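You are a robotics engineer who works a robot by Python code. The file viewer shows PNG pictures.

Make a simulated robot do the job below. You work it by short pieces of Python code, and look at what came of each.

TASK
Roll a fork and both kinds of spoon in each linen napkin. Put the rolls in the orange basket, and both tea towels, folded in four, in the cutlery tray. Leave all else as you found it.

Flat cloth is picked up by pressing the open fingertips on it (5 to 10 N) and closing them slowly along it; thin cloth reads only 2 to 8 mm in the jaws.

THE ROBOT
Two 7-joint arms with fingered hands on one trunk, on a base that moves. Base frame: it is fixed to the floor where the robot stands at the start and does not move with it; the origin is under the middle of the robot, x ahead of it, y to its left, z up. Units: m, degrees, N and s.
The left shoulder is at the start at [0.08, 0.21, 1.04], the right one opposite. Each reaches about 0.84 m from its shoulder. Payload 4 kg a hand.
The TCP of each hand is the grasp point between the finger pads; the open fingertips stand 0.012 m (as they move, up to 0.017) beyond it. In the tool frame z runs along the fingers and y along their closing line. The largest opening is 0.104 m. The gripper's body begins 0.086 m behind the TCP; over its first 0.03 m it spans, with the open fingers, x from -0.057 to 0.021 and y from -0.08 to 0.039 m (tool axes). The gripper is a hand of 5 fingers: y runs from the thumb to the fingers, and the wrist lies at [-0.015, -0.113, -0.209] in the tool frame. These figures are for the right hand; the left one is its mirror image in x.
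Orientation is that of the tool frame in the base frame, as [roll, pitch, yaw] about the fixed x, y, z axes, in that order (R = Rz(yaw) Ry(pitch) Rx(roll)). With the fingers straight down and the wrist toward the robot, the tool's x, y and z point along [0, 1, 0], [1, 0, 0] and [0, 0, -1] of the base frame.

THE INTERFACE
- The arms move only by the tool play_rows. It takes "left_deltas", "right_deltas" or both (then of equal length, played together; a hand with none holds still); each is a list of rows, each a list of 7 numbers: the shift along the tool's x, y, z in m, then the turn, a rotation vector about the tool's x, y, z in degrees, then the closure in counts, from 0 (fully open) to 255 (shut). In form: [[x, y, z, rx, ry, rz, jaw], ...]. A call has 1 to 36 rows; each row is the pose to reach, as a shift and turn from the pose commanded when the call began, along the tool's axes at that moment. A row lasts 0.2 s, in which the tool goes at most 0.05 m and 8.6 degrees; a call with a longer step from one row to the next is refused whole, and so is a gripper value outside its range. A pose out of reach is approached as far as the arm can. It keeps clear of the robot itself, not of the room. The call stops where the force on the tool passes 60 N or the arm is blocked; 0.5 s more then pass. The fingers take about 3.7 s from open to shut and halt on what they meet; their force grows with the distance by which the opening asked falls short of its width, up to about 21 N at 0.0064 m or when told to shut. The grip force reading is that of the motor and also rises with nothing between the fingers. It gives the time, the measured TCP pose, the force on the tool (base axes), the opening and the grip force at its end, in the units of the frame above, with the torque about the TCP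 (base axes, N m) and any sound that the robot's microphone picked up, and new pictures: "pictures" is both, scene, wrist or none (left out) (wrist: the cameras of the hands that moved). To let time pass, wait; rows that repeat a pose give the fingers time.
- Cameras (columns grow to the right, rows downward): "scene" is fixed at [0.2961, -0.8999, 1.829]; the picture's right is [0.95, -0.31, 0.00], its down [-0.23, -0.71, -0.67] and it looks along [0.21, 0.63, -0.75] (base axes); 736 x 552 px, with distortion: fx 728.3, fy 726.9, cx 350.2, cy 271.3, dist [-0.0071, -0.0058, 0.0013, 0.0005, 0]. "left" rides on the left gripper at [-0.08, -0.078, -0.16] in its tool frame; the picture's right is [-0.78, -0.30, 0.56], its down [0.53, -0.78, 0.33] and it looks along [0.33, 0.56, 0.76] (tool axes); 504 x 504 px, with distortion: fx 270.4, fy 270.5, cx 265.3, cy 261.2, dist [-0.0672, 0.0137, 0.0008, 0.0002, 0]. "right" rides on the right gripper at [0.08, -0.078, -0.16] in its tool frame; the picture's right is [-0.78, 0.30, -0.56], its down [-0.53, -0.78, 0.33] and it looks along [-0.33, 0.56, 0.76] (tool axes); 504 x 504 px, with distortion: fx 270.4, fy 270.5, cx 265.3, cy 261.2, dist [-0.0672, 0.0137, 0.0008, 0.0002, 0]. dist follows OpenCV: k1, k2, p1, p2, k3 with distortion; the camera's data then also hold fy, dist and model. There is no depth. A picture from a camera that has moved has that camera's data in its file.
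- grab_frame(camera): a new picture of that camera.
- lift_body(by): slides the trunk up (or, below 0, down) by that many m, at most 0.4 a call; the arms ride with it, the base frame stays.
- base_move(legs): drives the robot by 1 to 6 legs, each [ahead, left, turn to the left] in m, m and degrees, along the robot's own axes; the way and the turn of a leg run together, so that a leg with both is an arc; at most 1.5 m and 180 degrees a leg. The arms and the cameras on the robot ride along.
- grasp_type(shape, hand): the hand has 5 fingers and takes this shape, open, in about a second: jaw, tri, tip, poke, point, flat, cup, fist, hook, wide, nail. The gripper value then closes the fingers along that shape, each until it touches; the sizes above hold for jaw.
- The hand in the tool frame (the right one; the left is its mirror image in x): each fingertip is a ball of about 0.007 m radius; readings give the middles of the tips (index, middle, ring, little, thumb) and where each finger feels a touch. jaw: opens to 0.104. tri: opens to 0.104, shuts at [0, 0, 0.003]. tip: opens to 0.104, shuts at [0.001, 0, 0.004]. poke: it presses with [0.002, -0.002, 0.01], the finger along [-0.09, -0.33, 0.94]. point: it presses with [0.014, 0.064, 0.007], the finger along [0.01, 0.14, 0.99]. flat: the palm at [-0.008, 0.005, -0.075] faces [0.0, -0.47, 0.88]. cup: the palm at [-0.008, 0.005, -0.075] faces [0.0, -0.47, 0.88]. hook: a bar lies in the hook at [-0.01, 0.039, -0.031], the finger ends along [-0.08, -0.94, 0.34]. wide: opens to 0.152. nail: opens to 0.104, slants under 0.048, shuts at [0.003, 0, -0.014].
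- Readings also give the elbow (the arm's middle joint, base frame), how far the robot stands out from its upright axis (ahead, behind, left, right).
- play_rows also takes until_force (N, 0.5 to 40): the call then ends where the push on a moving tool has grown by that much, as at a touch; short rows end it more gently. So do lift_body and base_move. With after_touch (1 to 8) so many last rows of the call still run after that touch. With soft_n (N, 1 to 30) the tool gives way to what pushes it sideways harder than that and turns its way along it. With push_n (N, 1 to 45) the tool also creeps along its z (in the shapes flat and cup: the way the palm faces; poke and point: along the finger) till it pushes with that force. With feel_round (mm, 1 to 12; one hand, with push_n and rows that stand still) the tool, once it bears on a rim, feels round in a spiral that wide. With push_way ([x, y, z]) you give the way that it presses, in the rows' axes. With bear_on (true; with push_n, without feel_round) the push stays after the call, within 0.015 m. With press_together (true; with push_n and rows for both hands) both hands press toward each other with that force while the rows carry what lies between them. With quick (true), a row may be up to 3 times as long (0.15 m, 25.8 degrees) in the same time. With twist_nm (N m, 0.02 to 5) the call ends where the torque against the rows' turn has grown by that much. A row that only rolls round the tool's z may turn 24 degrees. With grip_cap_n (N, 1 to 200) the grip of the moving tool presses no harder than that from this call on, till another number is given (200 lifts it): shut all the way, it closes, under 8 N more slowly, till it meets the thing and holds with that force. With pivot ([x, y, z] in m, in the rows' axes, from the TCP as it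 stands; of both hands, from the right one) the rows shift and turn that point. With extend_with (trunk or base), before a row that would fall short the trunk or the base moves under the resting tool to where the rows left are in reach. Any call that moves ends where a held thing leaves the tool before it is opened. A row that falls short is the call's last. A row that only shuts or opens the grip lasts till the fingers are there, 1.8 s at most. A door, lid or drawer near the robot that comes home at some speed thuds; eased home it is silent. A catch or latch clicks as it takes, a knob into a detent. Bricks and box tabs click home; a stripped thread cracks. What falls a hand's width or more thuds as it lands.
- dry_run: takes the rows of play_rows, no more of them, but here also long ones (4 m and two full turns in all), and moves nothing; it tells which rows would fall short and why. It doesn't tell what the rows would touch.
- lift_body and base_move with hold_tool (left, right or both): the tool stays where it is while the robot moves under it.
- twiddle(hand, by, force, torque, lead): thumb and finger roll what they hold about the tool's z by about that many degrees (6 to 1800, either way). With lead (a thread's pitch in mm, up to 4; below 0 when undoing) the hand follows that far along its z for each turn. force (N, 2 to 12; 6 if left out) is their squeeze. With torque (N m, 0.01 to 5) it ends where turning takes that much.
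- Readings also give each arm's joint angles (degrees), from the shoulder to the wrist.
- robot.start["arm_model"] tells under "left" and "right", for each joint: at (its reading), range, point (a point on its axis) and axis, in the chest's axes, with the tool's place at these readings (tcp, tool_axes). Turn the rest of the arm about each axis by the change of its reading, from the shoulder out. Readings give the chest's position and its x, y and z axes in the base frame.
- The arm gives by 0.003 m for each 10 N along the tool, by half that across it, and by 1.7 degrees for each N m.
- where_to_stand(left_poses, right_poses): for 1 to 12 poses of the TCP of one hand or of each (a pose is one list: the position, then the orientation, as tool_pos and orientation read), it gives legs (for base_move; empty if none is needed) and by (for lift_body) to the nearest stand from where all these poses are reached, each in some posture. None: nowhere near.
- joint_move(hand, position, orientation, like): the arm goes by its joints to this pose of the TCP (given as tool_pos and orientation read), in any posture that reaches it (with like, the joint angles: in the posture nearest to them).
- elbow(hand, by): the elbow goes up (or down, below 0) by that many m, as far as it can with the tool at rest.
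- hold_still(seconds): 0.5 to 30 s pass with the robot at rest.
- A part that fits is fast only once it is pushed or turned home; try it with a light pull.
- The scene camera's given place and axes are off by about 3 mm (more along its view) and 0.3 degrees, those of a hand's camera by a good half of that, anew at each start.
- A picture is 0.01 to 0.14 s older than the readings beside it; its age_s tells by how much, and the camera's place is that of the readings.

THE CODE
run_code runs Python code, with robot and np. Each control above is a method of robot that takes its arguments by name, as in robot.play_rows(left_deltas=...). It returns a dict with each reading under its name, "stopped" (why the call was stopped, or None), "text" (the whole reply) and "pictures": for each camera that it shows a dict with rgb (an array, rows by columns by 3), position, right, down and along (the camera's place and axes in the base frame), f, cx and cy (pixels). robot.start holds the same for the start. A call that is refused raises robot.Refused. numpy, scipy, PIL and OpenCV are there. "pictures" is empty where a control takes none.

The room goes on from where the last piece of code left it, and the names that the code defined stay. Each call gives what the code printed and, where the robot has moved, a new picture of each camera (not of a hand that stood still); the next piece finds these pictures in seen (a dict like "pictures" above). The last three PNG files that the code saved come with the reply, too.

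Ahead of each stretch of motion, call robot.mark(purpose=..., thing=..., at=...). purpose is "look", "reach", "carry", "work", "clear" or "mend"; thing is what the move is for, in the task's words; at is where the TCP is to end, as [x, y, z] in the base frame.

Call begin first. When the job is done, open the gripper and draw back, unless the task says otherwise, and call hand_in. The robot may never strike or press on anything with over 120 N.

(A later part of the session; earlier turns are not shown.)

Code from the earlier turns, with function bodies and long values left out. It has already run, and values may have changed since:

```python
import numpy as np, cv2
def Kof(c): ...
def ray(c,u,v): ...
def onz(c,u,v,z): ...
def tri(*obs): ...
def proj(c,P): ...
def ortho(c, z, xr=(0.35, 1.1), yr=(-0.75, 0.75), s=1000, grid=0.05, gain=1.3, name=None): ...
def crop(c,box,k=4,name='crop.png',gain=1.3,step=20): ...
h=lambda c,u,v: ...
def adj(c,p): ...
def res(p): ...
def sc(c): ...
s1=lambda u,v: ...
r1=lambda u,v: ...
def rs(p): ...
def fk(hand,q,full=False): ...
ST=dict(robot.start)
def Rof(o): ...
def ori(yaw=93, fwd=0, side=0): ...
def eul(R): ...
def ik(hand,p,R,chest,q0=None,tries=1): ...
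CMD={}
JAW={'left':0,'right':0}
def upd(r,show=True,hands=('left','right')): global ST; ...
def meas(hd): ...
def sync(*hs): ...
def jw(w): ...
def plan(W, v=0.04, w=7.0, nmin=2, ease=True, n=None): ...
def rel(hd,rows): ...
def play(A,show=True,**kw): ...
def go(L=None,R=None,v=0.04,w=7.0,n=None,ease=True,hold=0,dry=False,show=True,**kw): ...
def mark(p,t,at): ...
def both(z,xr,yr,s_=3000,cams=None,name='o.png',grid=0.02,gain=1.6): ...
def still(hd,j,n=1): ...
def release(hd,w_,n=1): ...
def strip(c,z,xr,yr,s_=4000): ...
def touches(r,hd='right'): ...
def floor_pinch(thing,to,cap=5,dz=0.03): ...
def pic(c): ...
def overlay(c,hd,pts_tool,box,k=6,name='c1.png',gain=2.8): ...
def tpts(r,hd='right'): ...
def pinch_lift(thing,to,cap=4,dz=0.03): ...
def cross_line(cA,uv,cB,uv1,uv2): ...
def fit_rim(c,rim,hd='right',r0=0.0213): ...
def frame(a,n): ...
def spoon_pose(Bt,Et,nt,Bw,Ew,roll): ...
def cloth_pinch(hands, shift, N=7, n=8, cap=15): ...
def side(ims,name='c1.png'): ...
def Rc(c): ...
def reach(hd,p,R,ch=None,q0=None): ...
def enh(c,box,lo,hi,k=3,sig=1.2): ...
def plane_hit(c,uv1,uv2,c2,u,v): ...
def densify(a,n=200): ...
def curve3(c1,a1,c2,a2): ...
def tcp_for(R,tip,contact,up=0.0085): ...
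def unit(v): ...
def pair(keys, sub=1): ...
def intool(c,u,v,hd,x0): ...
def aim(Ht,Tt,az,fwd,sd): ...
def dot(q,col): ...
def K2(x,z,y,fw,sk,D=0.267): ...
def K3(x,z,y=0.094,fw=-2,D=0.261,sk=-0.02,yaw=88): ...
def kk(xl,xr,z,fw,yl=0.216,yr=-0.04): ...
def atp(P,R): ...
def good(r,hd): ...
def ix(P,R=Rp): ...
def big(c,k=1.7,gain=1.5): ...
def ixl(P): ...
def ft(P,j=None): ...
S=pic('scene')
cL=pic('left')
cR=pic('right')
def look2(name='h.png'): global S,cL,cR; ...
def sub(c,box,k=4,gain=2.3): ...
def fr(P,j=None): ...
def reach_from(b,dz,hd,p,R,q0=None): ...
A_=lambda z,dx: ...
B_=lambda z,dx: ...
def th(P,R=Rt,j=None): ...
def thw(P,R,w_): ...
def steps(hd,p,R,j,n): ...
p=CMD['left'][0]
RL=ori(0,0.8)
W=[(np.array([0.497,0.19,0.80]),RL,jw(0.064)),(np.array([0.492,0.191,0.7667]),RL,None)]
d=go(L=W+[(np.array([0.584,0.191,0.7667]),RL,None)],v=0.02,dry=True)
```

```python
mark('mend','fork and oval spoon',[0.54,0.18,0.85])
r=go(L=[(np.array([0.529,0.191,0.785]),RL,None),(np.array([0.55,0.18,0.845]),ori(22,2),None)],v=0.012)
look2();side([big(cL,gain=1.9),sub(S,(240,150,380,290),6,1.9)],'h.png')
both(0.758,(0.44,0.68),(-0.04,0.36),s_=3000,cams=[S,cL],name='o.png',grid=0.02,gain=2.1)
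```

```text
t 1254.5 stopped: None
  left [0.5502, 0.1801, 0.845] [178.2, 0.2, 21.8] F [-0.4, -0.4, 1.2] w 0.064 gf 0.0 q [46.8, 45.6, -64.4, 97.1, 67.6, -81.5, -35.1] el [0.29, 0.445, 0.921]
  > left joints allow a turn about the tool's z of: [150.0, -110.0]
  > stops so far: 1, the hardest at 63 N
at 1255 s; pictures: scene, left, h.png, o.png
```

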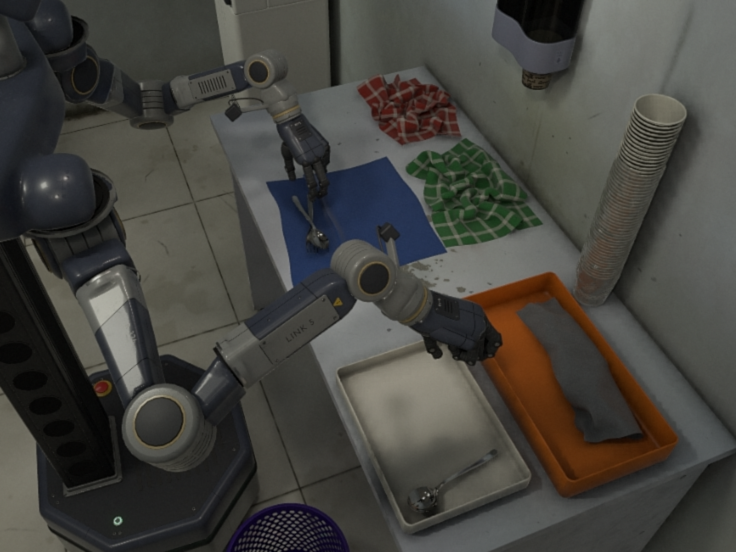

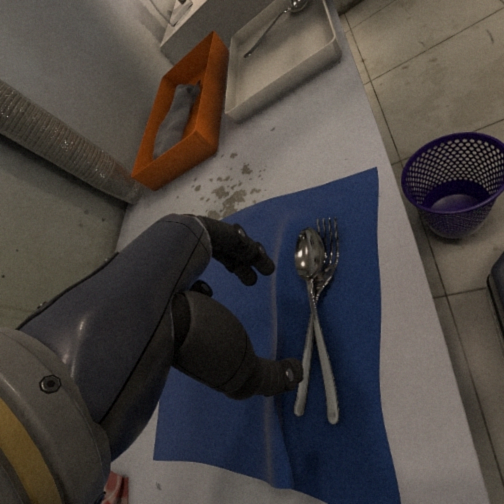

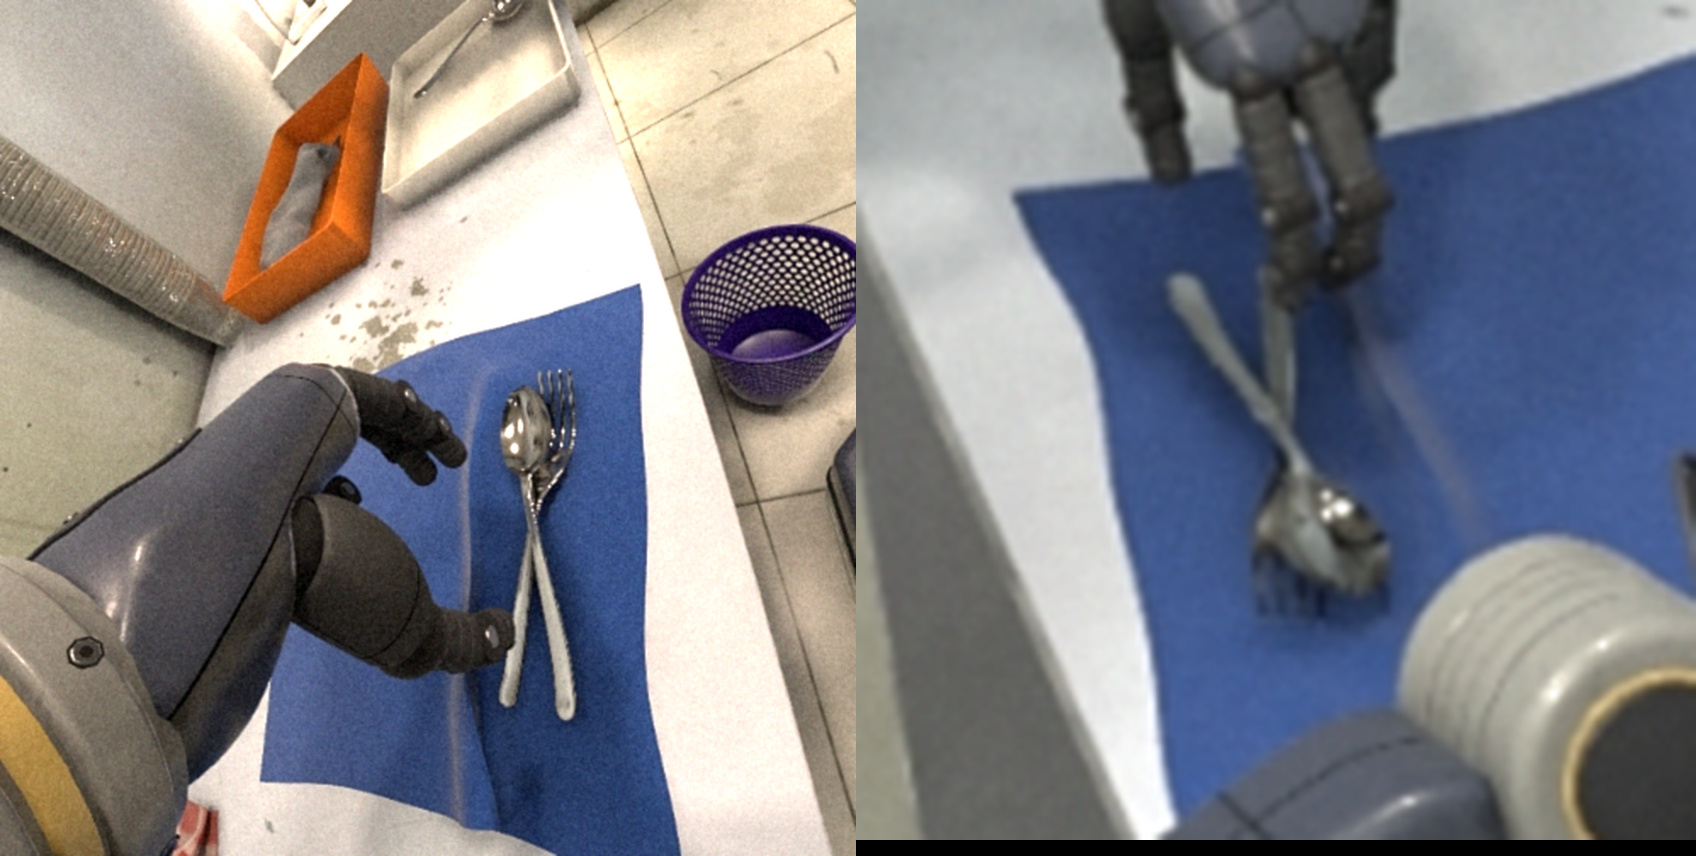

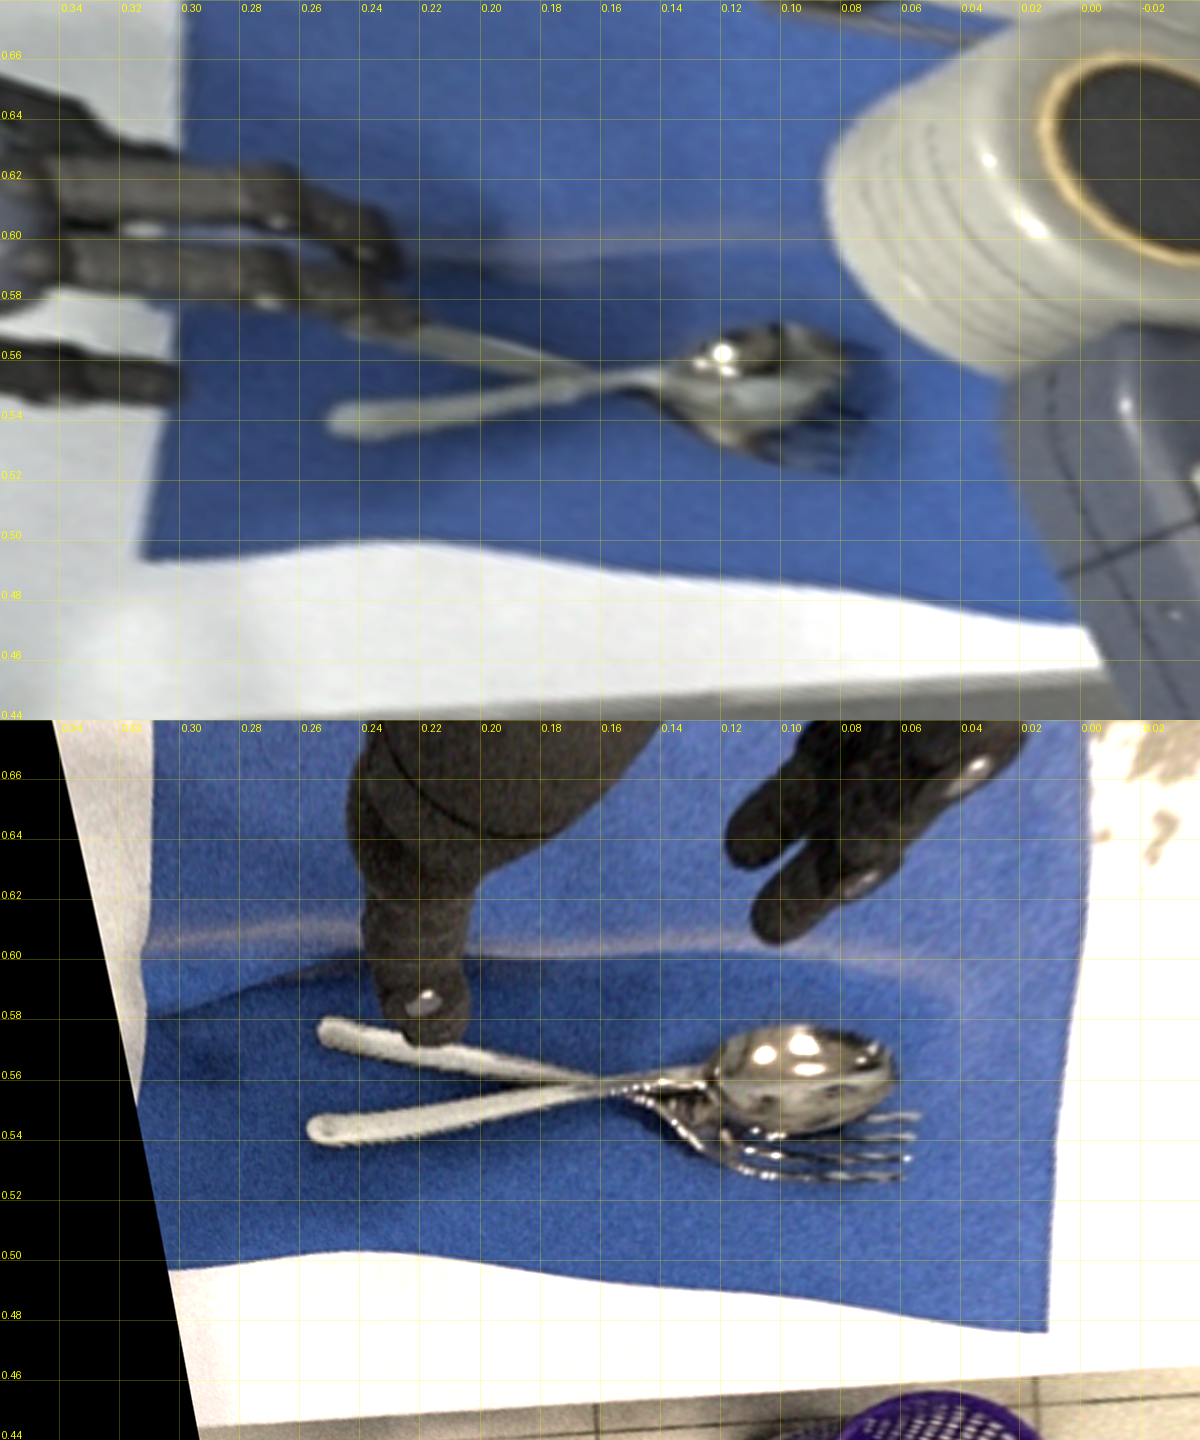

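```python
look2()
big(S,2,1.3).save('a.png')
side([big(cL,1.8,1.6),big(cR,1.8,1.6)],'c1.png')
both(0.752,(0.43,0.82),(-0.04,0.36),s_=2300,cams=[S,cL],name='o.png',grid=0.02,gain=1.8)
print(ST['text'])
```

```text
t: 1254.5
left_tool_pos: [0.5502, 0.1801, 0.845]
left_orientation: [178.2, 0.2, 21.8]
left_contact_force: [-0.4, -0.4, 1.2]
left_moment: [0.07, -0.15, -0.06]
left_grip_width: 0.064
left_grip_force: 0.0
left_shape: tri
left_fingertips: [[-0.009, 0.0382, 0.0035], [0.0086, 0.0394, 0.0039], [0.0244, -0.0074, -0.056], [0.0369, -0.0074, -0.0615], [0.0, -0.0393, 0.0035]]
left_joint angles: [46.8, 45.6, -64.4, 97.1, 67.6, -81.5, -35.1]
left_elbow: [0.29, 0.445, 0.921]
right_tool_pos: [0.6399, -0.3593, 0.9504]
right_orientation: [171.9, 0.0, 70.0]
right_contact_force: [0.1, 1.1, -0.2]
right_moment: [-0.11, -0.11, -0.21]
right_grip_width: 0.0473
right_grip_force: 0.0
right_shape: tri
right_fingertips: [[0.0101, 0.0303, 0.0041], [-0.0087, 0.0304, 0.0049], [-0.0251, -0.0067, -0.0554], [-0.0375, -0.0085, -0.0605], [0.0003, -0.0305, 0.0028]]
right_joint angles: [73.1, 76.6, -75.5, 92.6, 50.0, -67.9, 37.9]
right_elbow: [0.226, -0.423, 1.062]
left joints allow a turn about the tool's z of: [150.0, -110.0]
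trunk travel left (down, up): [-0.512, 0.328]
robot x, y, heading: [0.0811, 0.0713, -0.1]
stands out: [0.62, 0.27, 0.45, 0.56]
chest position: [0.0837, 0.0702, 1.1368]
chest axes: [[1.0, -0.0005, -0.0025], [0.0005, 1.0, 0.0007], [0.0025, -0.0007, 1.0]]
stops so far: 1, the hardest at 63 N
at 1255 s; pictures: a.png, c1.png, o.png
```

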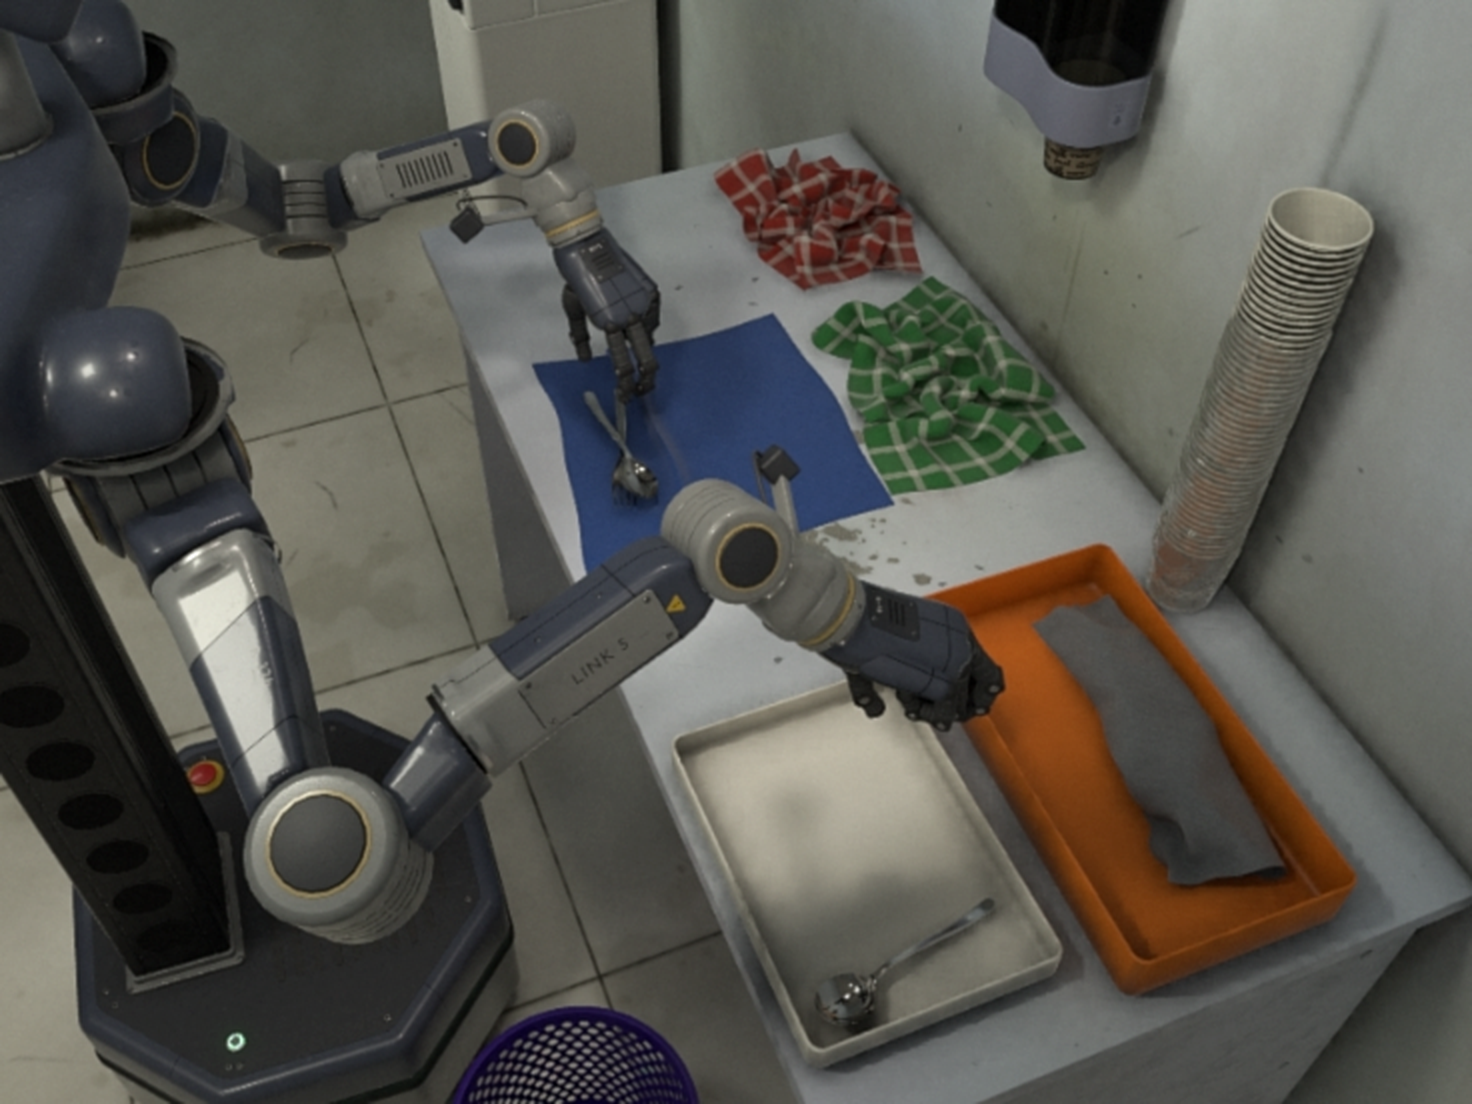

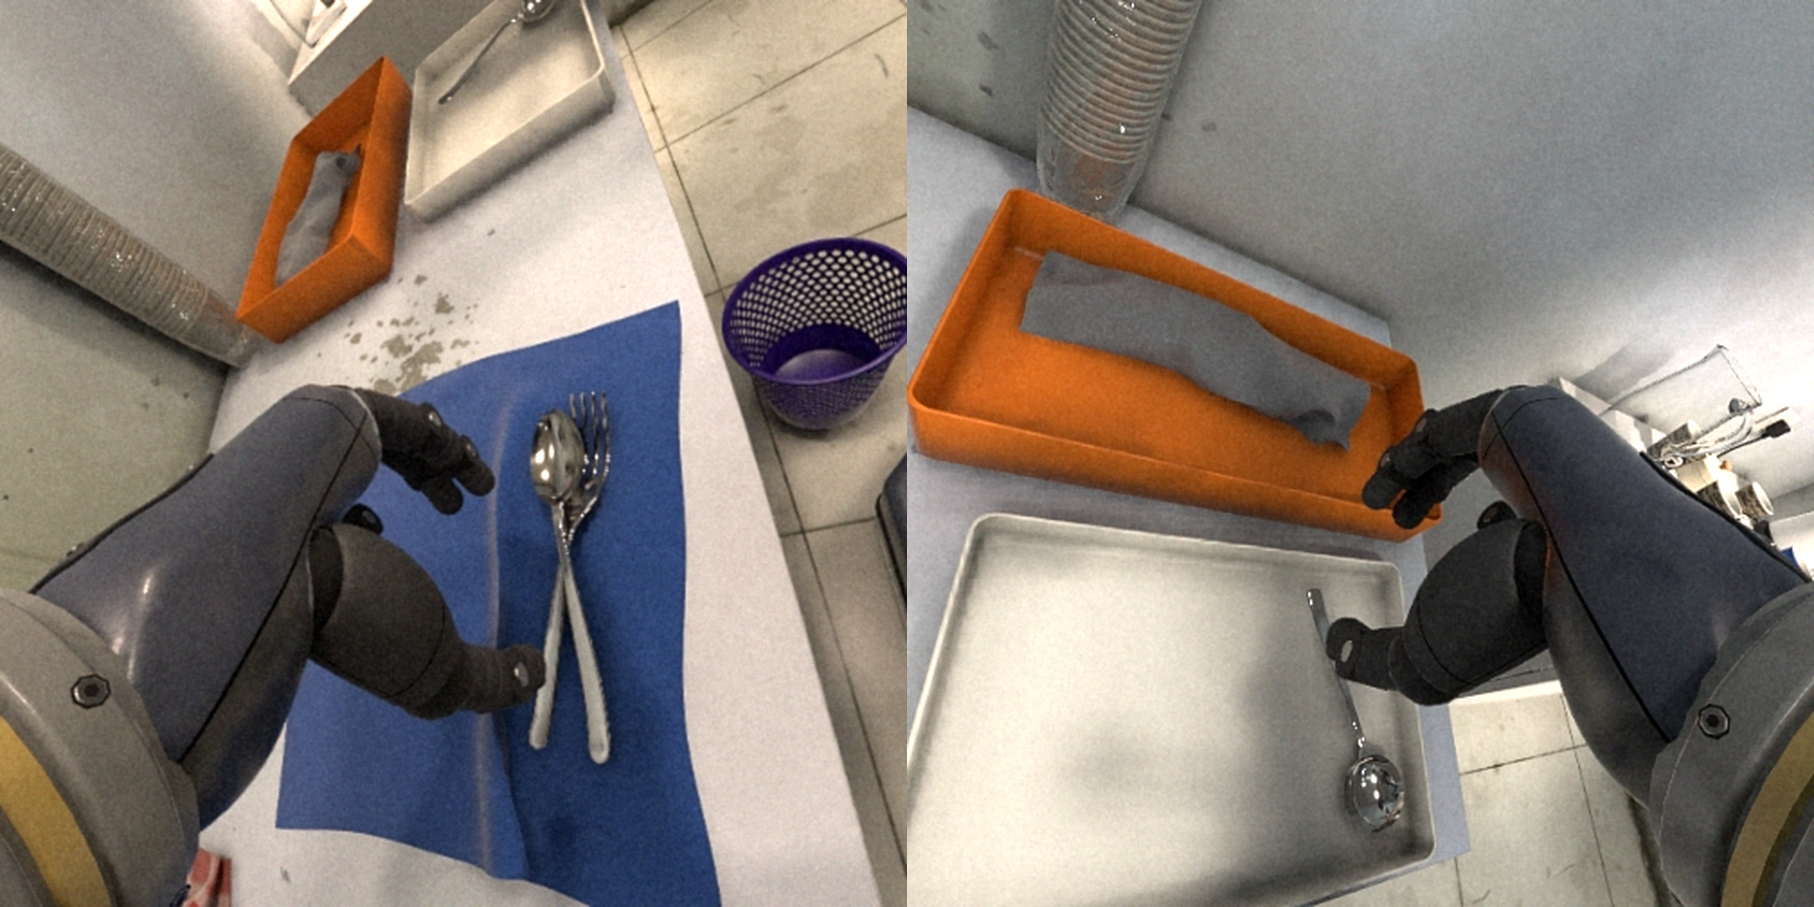

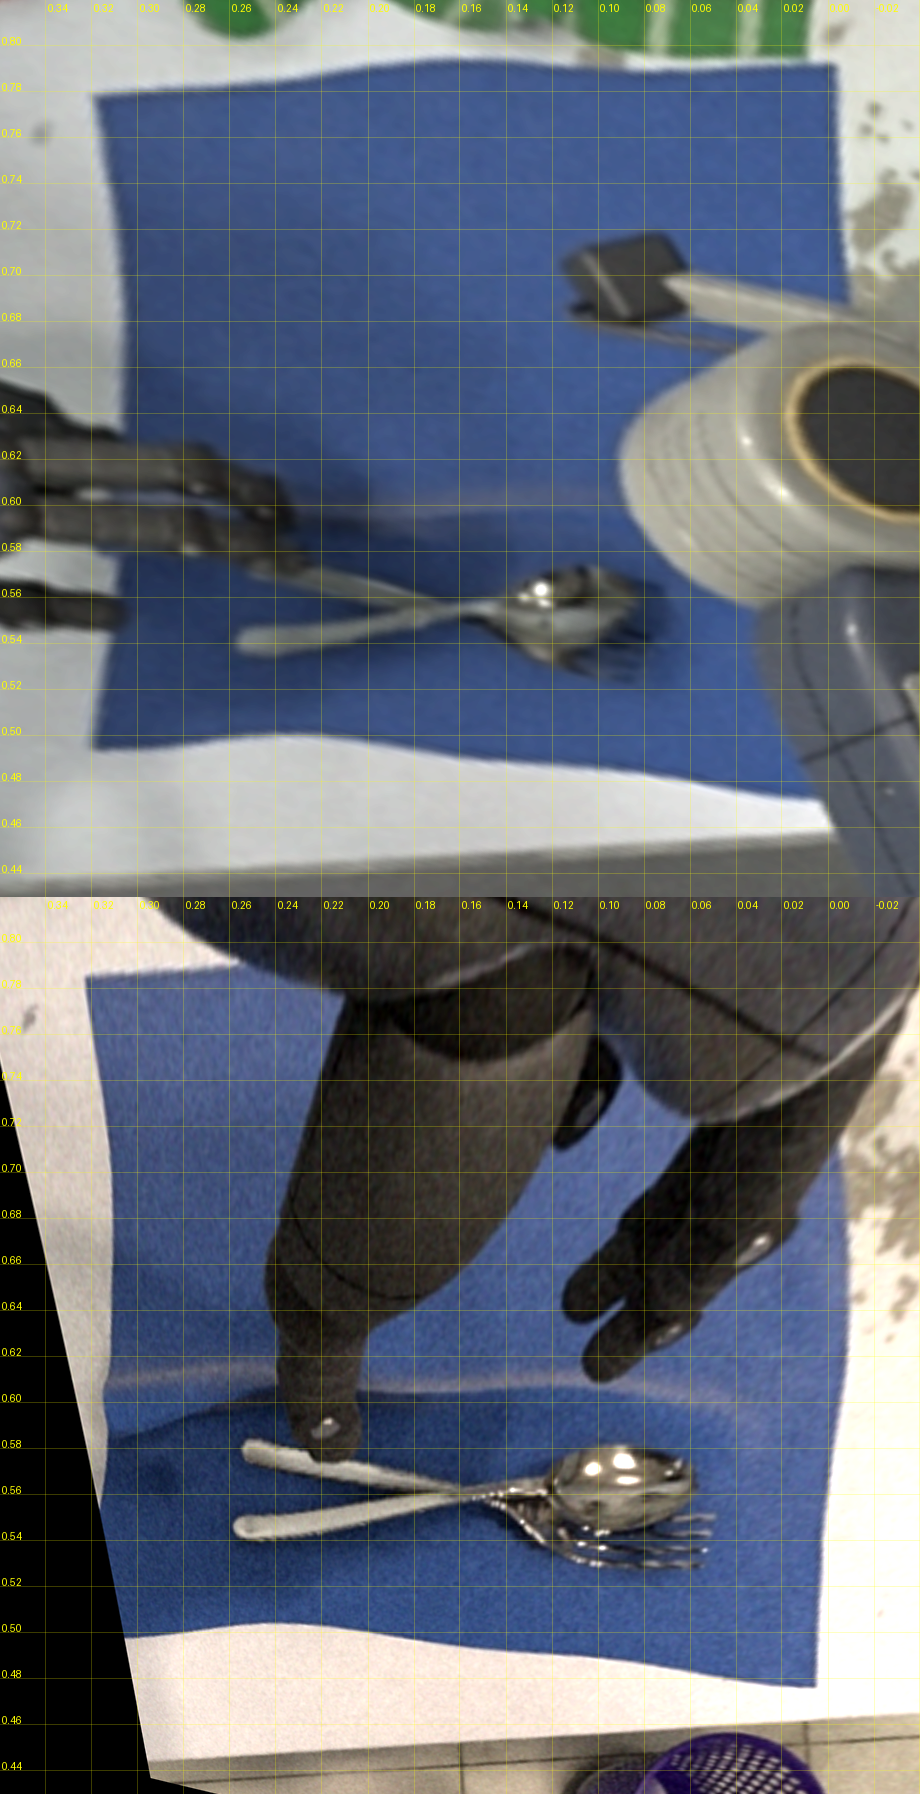

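```python
sync()
R0=ori(2,0)
mark('mend','linen napkin',[0.489,0.235,0.765])
r=go(L=[((0.519,0.232,0.80),R0,None),((0.517,0.235,0.766),R0,None)],v=0.03)
r=play(still('left',JAW['left'],3),push_n=5)
p,R=CMD['left']
r=play({'left':[(p+np.array([-0.028,0,0])*i/6,R,JAW['left']) for i in range(1,7)]},push_n=5)
p,R=CMD['left']
r=go(L=[(p+[0,0,0.02],R,None),((0.51,0.20,0.83),ori(50,0),jw(0.04)),((0.535,0.165,0.84),ori(90,0),jw(0.034))],v=0.035)
look2()
side([big(cL,1.8,1.6),sub(S,(230,130,480,330),4,1.8)],'c1.png')
both(0.756,(0.43,0.82),(-0.04,0.36),s_=2300,cams=[S,cL],name='o.png',grid=0.02,gain=1.8)
```

```text
t 1256.2 stopped: None
  left [0.5164, 0.2351, 0.7656] [179.9, -0.1, 2.3] F [0.2, -0.2, 0.7] w 0.064 gf 0.0 q [56.7, 40.7, -71.2, 88.1, 73.5, -86.7, -67.8] el [0.25, 0.451, 0.905]
  > left joints allow a turn about the tool's z of: [140.0, -170.0]
  > stops so far: 1, the hardest at 63 N
t 1257.2 stopped: None
  left [0.5163, 0.2351, 0.7623] [179.7, -0.2, 2.3] F [0.1, -0.9, 4.8] w 0.064 gf 0.1 q [56.8, 40.3, -71.3, 87.7, 73.3, -86.4, -68.5] el [0.249, 0.45, 0.904]
  > left_mean force: [0.21, -0.39, 1.97]
  > right_mean force: [0.26, 1.14, -0.52]
  > left joints allow a turn about the tool's z of: [140.0, -170.0]
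  > stops so far: 1, the hardest at 63 N
t 1258.9 stopped: None
  left [0.4896, 0.2352, 0.7622] [179.8, -0.3, 2.4] F [1.9, -0.2, 4.4] w 0.0645 gf 0.1 q [63.0, 36.4, -74.3, 93.9, 70.6, -88.5, -67.7] el [0.223, 0.444, 0.892]
  > left joints allow a turn about the tool's z of: [140.0, -190.0]
  > stops so far: 1, the hardest at 63 N
t 1262.7 stopped: None
  left [0.5339, 0.1646, 0.8385] [-179.8, 0.0, 89.7] F [0.3, -0.5, 0.8] w 0.0339 gf 0.1 q [33.3, 29.8, -66.9, 114.6, 5.6, -95.8, 40.1] el [0.27, 0.374, 0.873]
  > left joints allow a turn about the tool's z of: [230.0, -30.0]
  > stops so far: 1, the hardest at 63 N
at 1263 s; pictures: scene, left, c1.png, o.png
```

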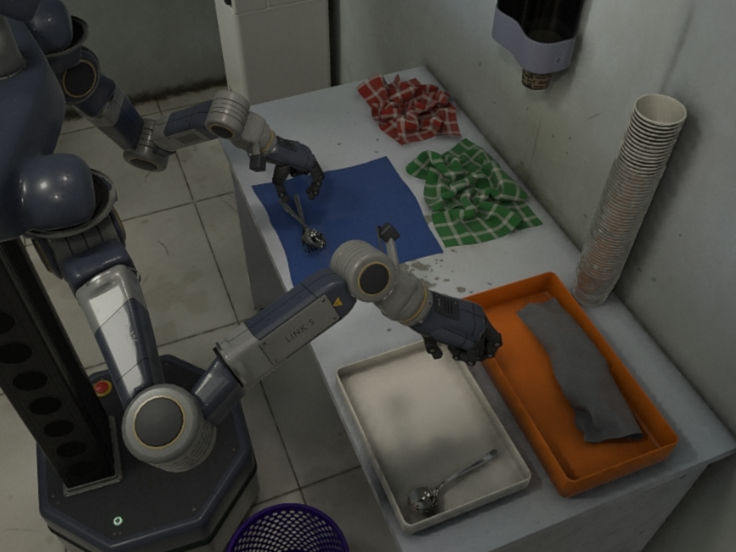

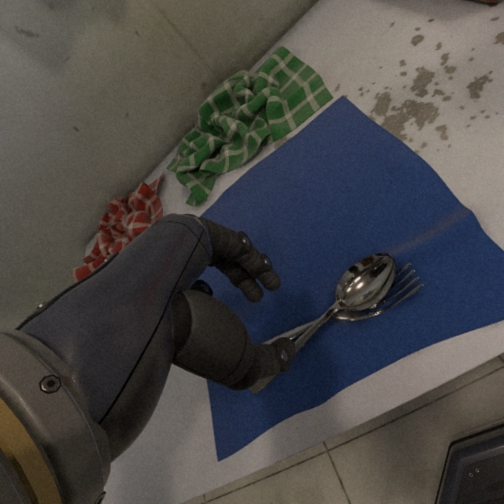

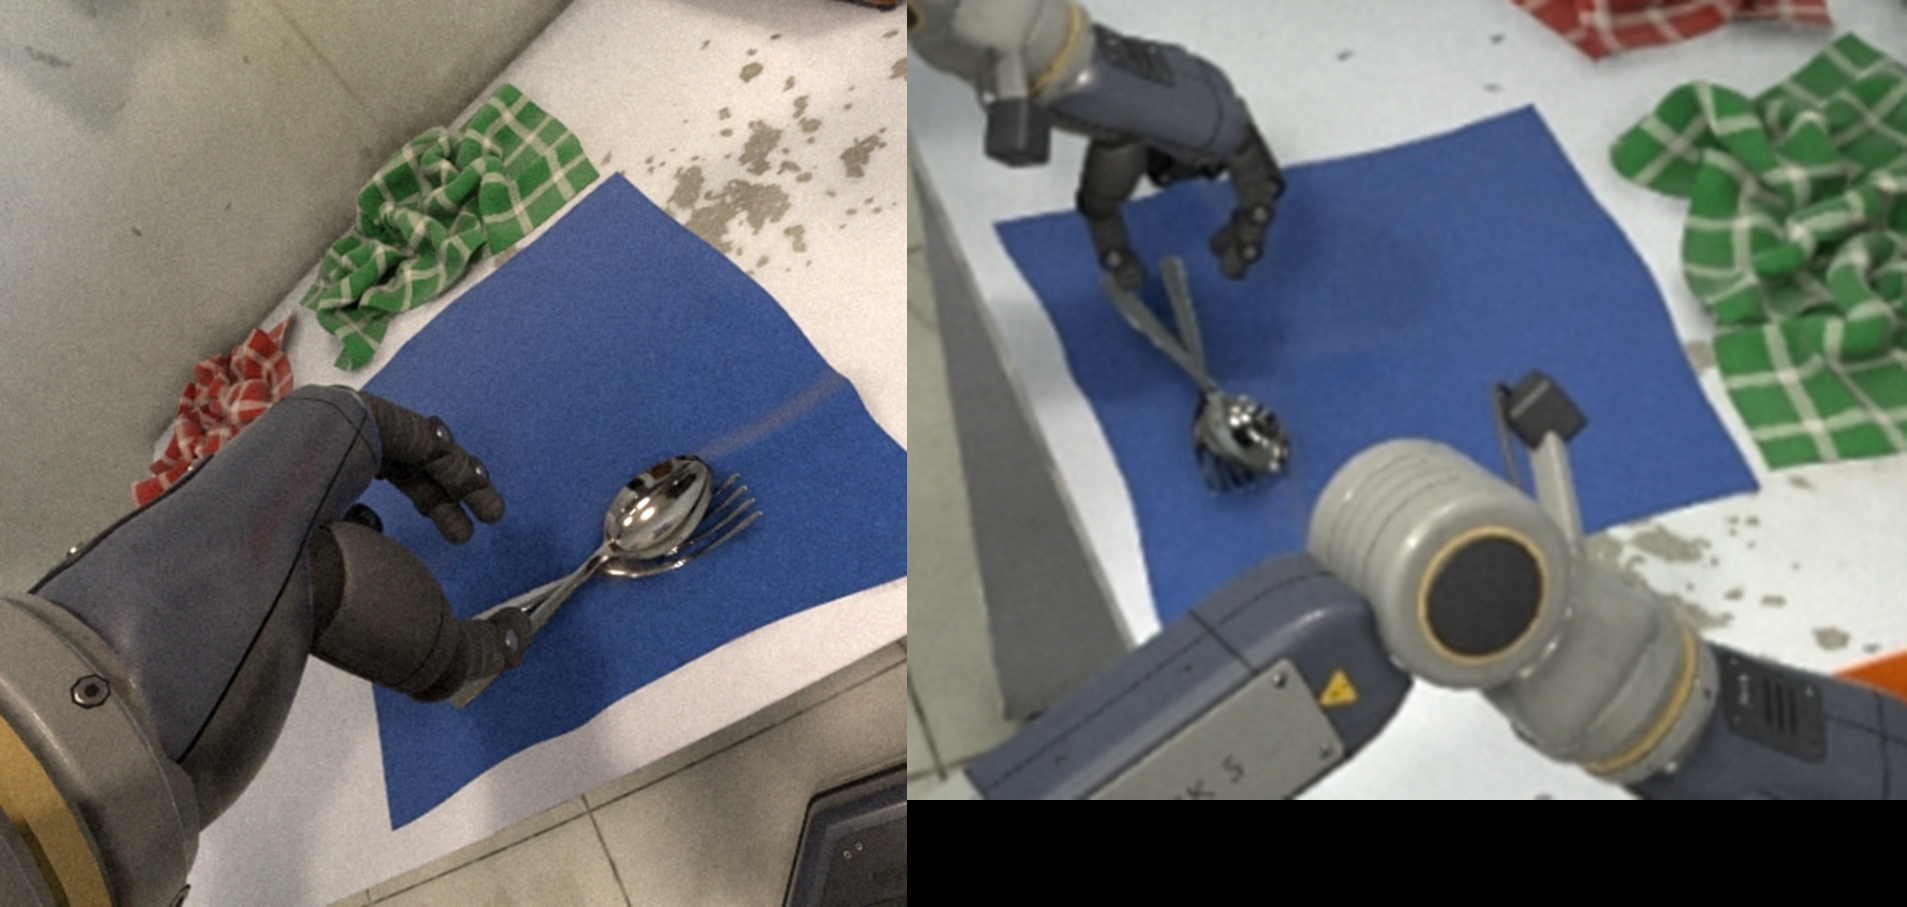

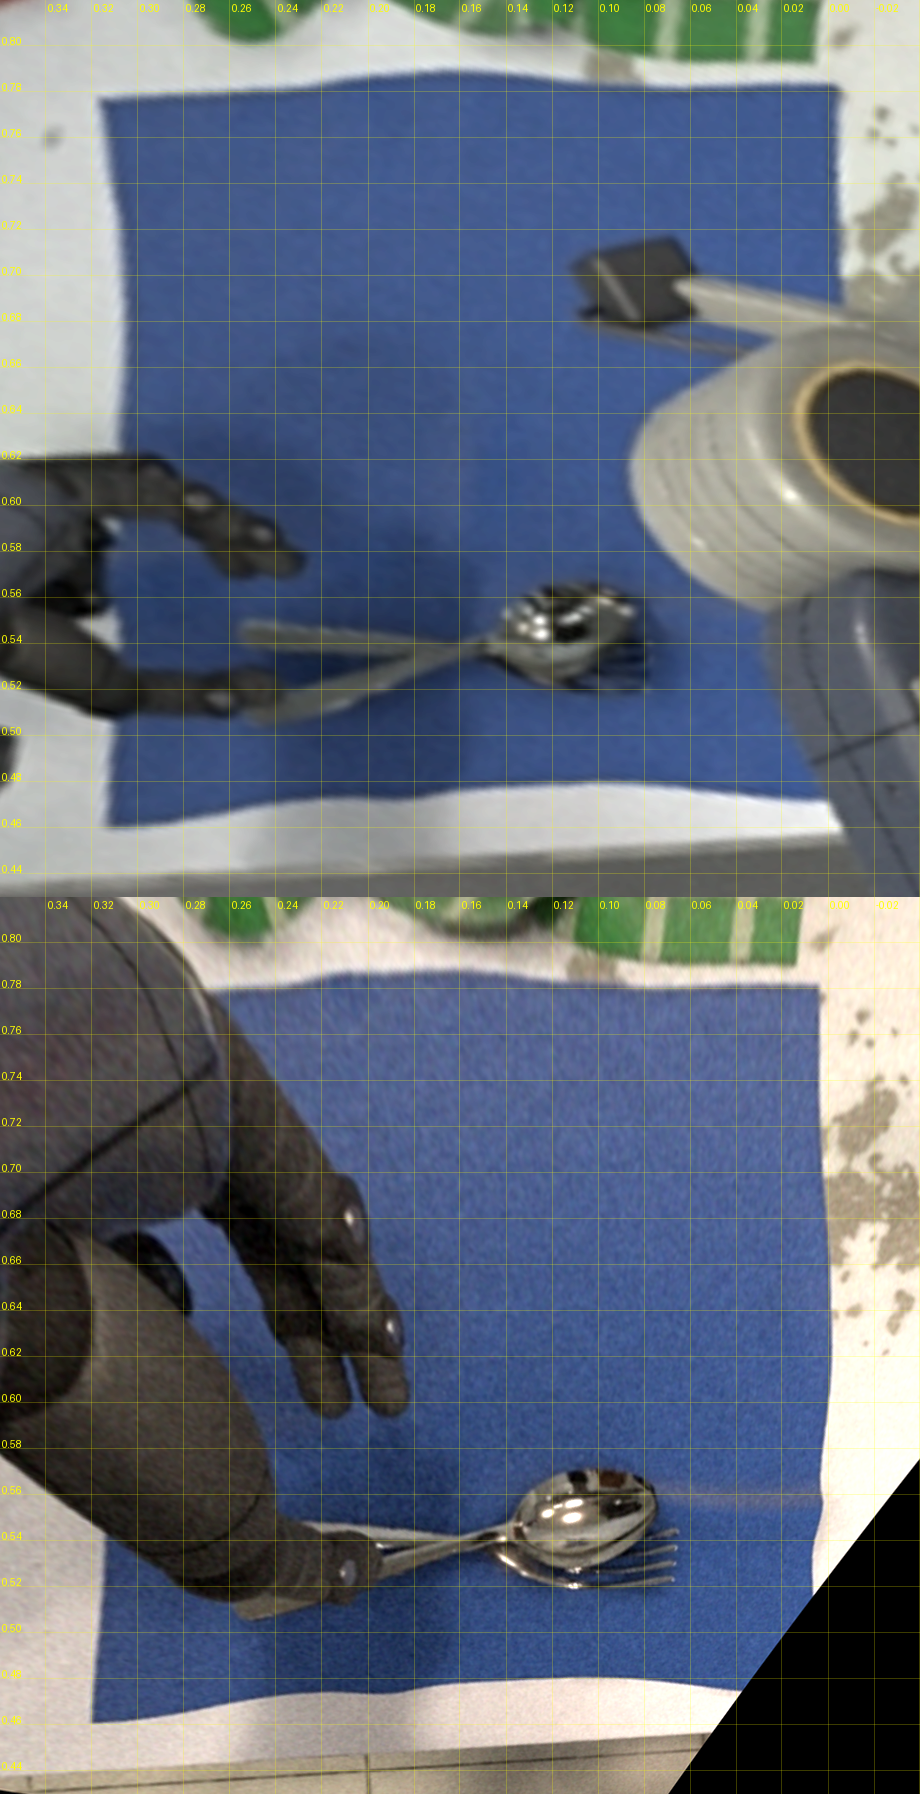

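```python
I1=crop(cL,(240,230,440,400),5,None,2.2,10);I2=crop(S,(270,185,340,260),11,None,2.0,10)
side([I1,I2],'c1.png')
both(0.765,(0.49,0.60),(0.05,0.28),s_=6000,cams=[S,cL],name='o.png',grid=0.01,gain=2.0)
```

```text
at 1263 s; pictures: c1.png, o.png
```

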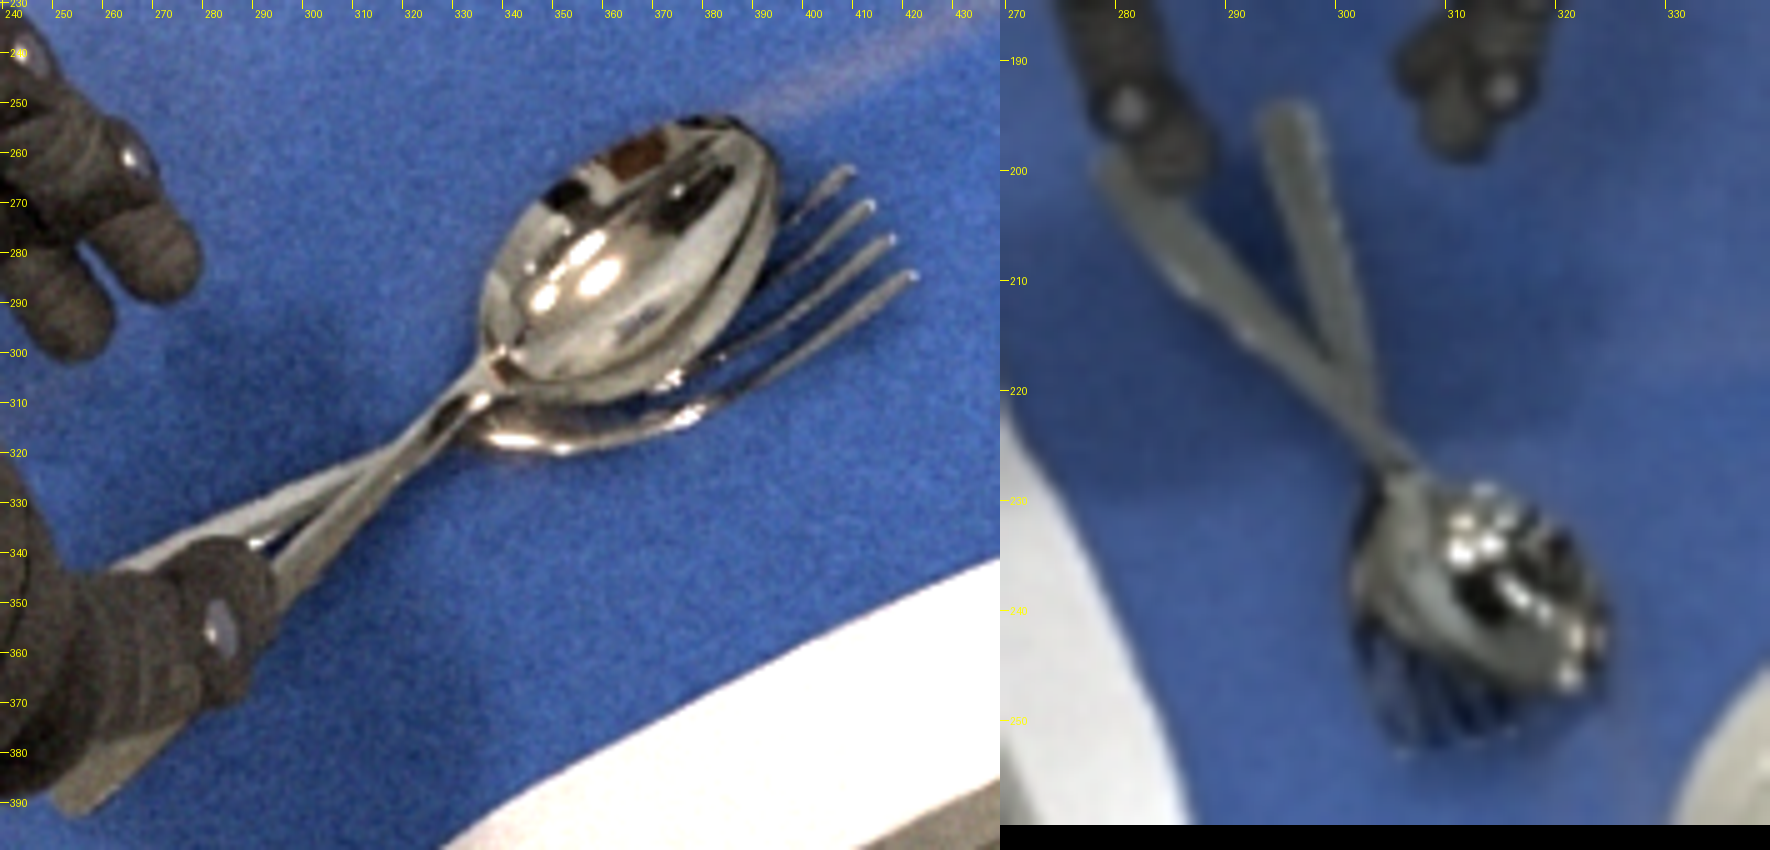

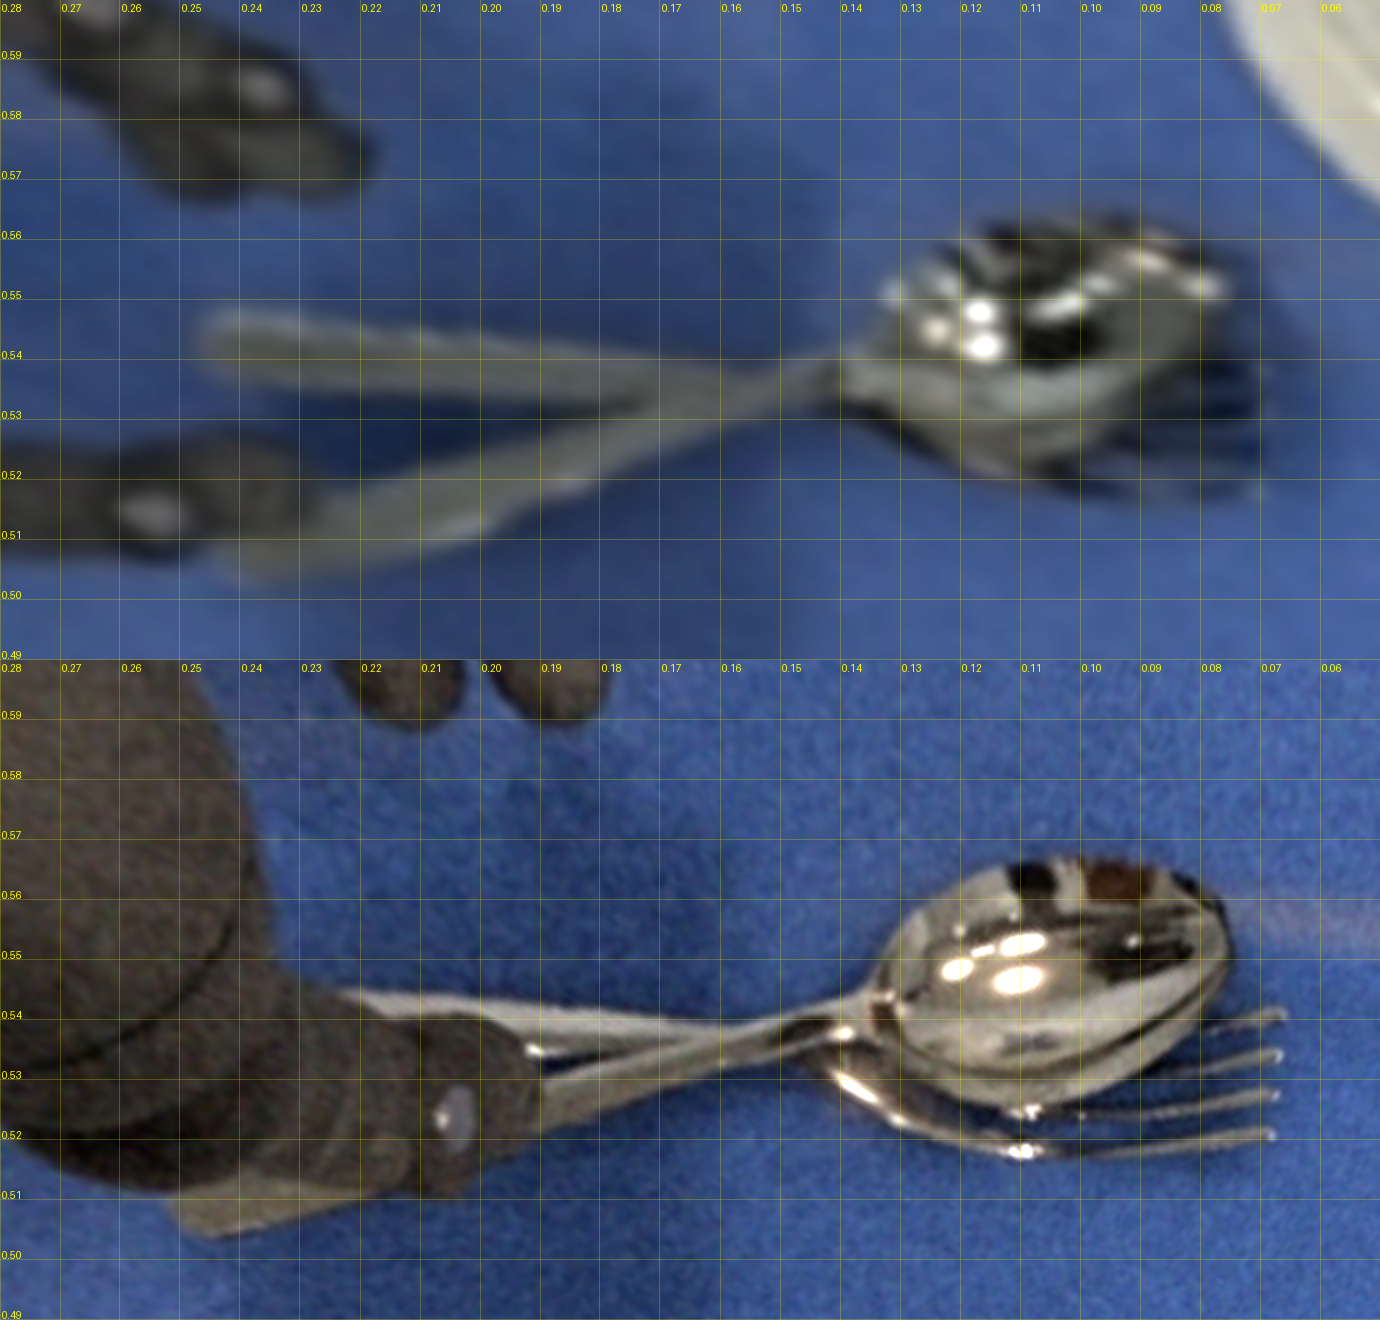

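```python
R0=ori(93,0)
mark('mend','fork and spoon',[0.535,0.159,0.7655])
r=go(L=[((0.535,0.159,0.79),R0,jw(0.026)),((0.535,0.159,0.7655),R0,jw(0.026))],v=0.025)
print(r['left_fingertips'])
p,R=CMD['left']
r=play({'left':[(p,R,j) for j in (205,220,235,255,255,255)]},grip_cap_n=5)
print(r['left_fingertips'])
r=play({'left':[(p+[0,0,0.003*i],R,255) for i in (1,2,3)]})
look2()
side([crop(cL,(150,200,420,440),4,None,2.2,10),crop(S,(260,170,350,270),9,None,2.0,10)],'c1.png')
```

```text
t 1264.2 stopped: None
  left [0.5339, 0.158, 0.7635] [-179.9, 0.0, 92.5] F [-0.9, 0.0, 0.2] w 0.0277 gf 0.1 q [41.1, 18.5, -76.1, 107.0, -5.6, -82.6, 40.9] el [0.216, 0.355, 0.851]
  > left joints allow a turn about the tool's z of: [230.0, -50.0]
  > stops so far: 1, the hardest at 63 N
[[-0.0093, 0.0205, 0.0038], [0.0093, 0.0197, 0.004], [0.0251, -0.007, -0.0558], [0.0364, -0.0074, -0.0621], [-0.0003, -0.0208, 0.0032]]
t 1266.7 stopped: None
  left [0.5339, 0.1578, 0.7637] [-179.9, 0.0, 92.5] F [-0.9, 0.0, 0.4] w 0.0112 gf 5.2 q [41.1, 18.5, -76.1, 107.1, -5.6, -82.6, 40.9] el [0.216, 0.355, 0.851]
  > left_mean force: [-0.84, 0.03, 0.32]
  > left_touch: [-, [0.0088, 0.0043, 0.0041], -, -, [-0.0007, -0.0037, 0.0026]]
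  > right_mean force: [-0.05, 1.33, -0.34]
  > left joints allow a turn about the tool's z of: [230.0, -50.0]
  > stops so far: 1, the hardest at 63 N
[[-0.009, 0.0092, 0.0035], [0.0084, 0.0112, 0.0029], [0.0246, -0.0056, -0.0626], [0.0369, -0.0063, -0.069], [0.0007, -0.0094, 0.002]]
t 1267.8 stopped: None
  left [0.5338, 0.1584, 0.7732] [-179.9, 0.0, 92.5] F [-1.6, -1.5, 0.1] w 0.0103 gf 5.2 q [39.7, 19.8, -74.9, 108.2, -4.6, -84.6, 41.1] el [0.223, 0.357, 0.853]
  > left_touch: [[-0.0093, 0.0068, -0.0033], -, -, -, [0.0013, -0.0009, -0.0024]]
  > left joints allow a turn about the tool's z of: [230.0, -50.0]
  > stops so far: 1, the hardest at 63 N
at 1268 s; pictures: scene, left, c1.png
```

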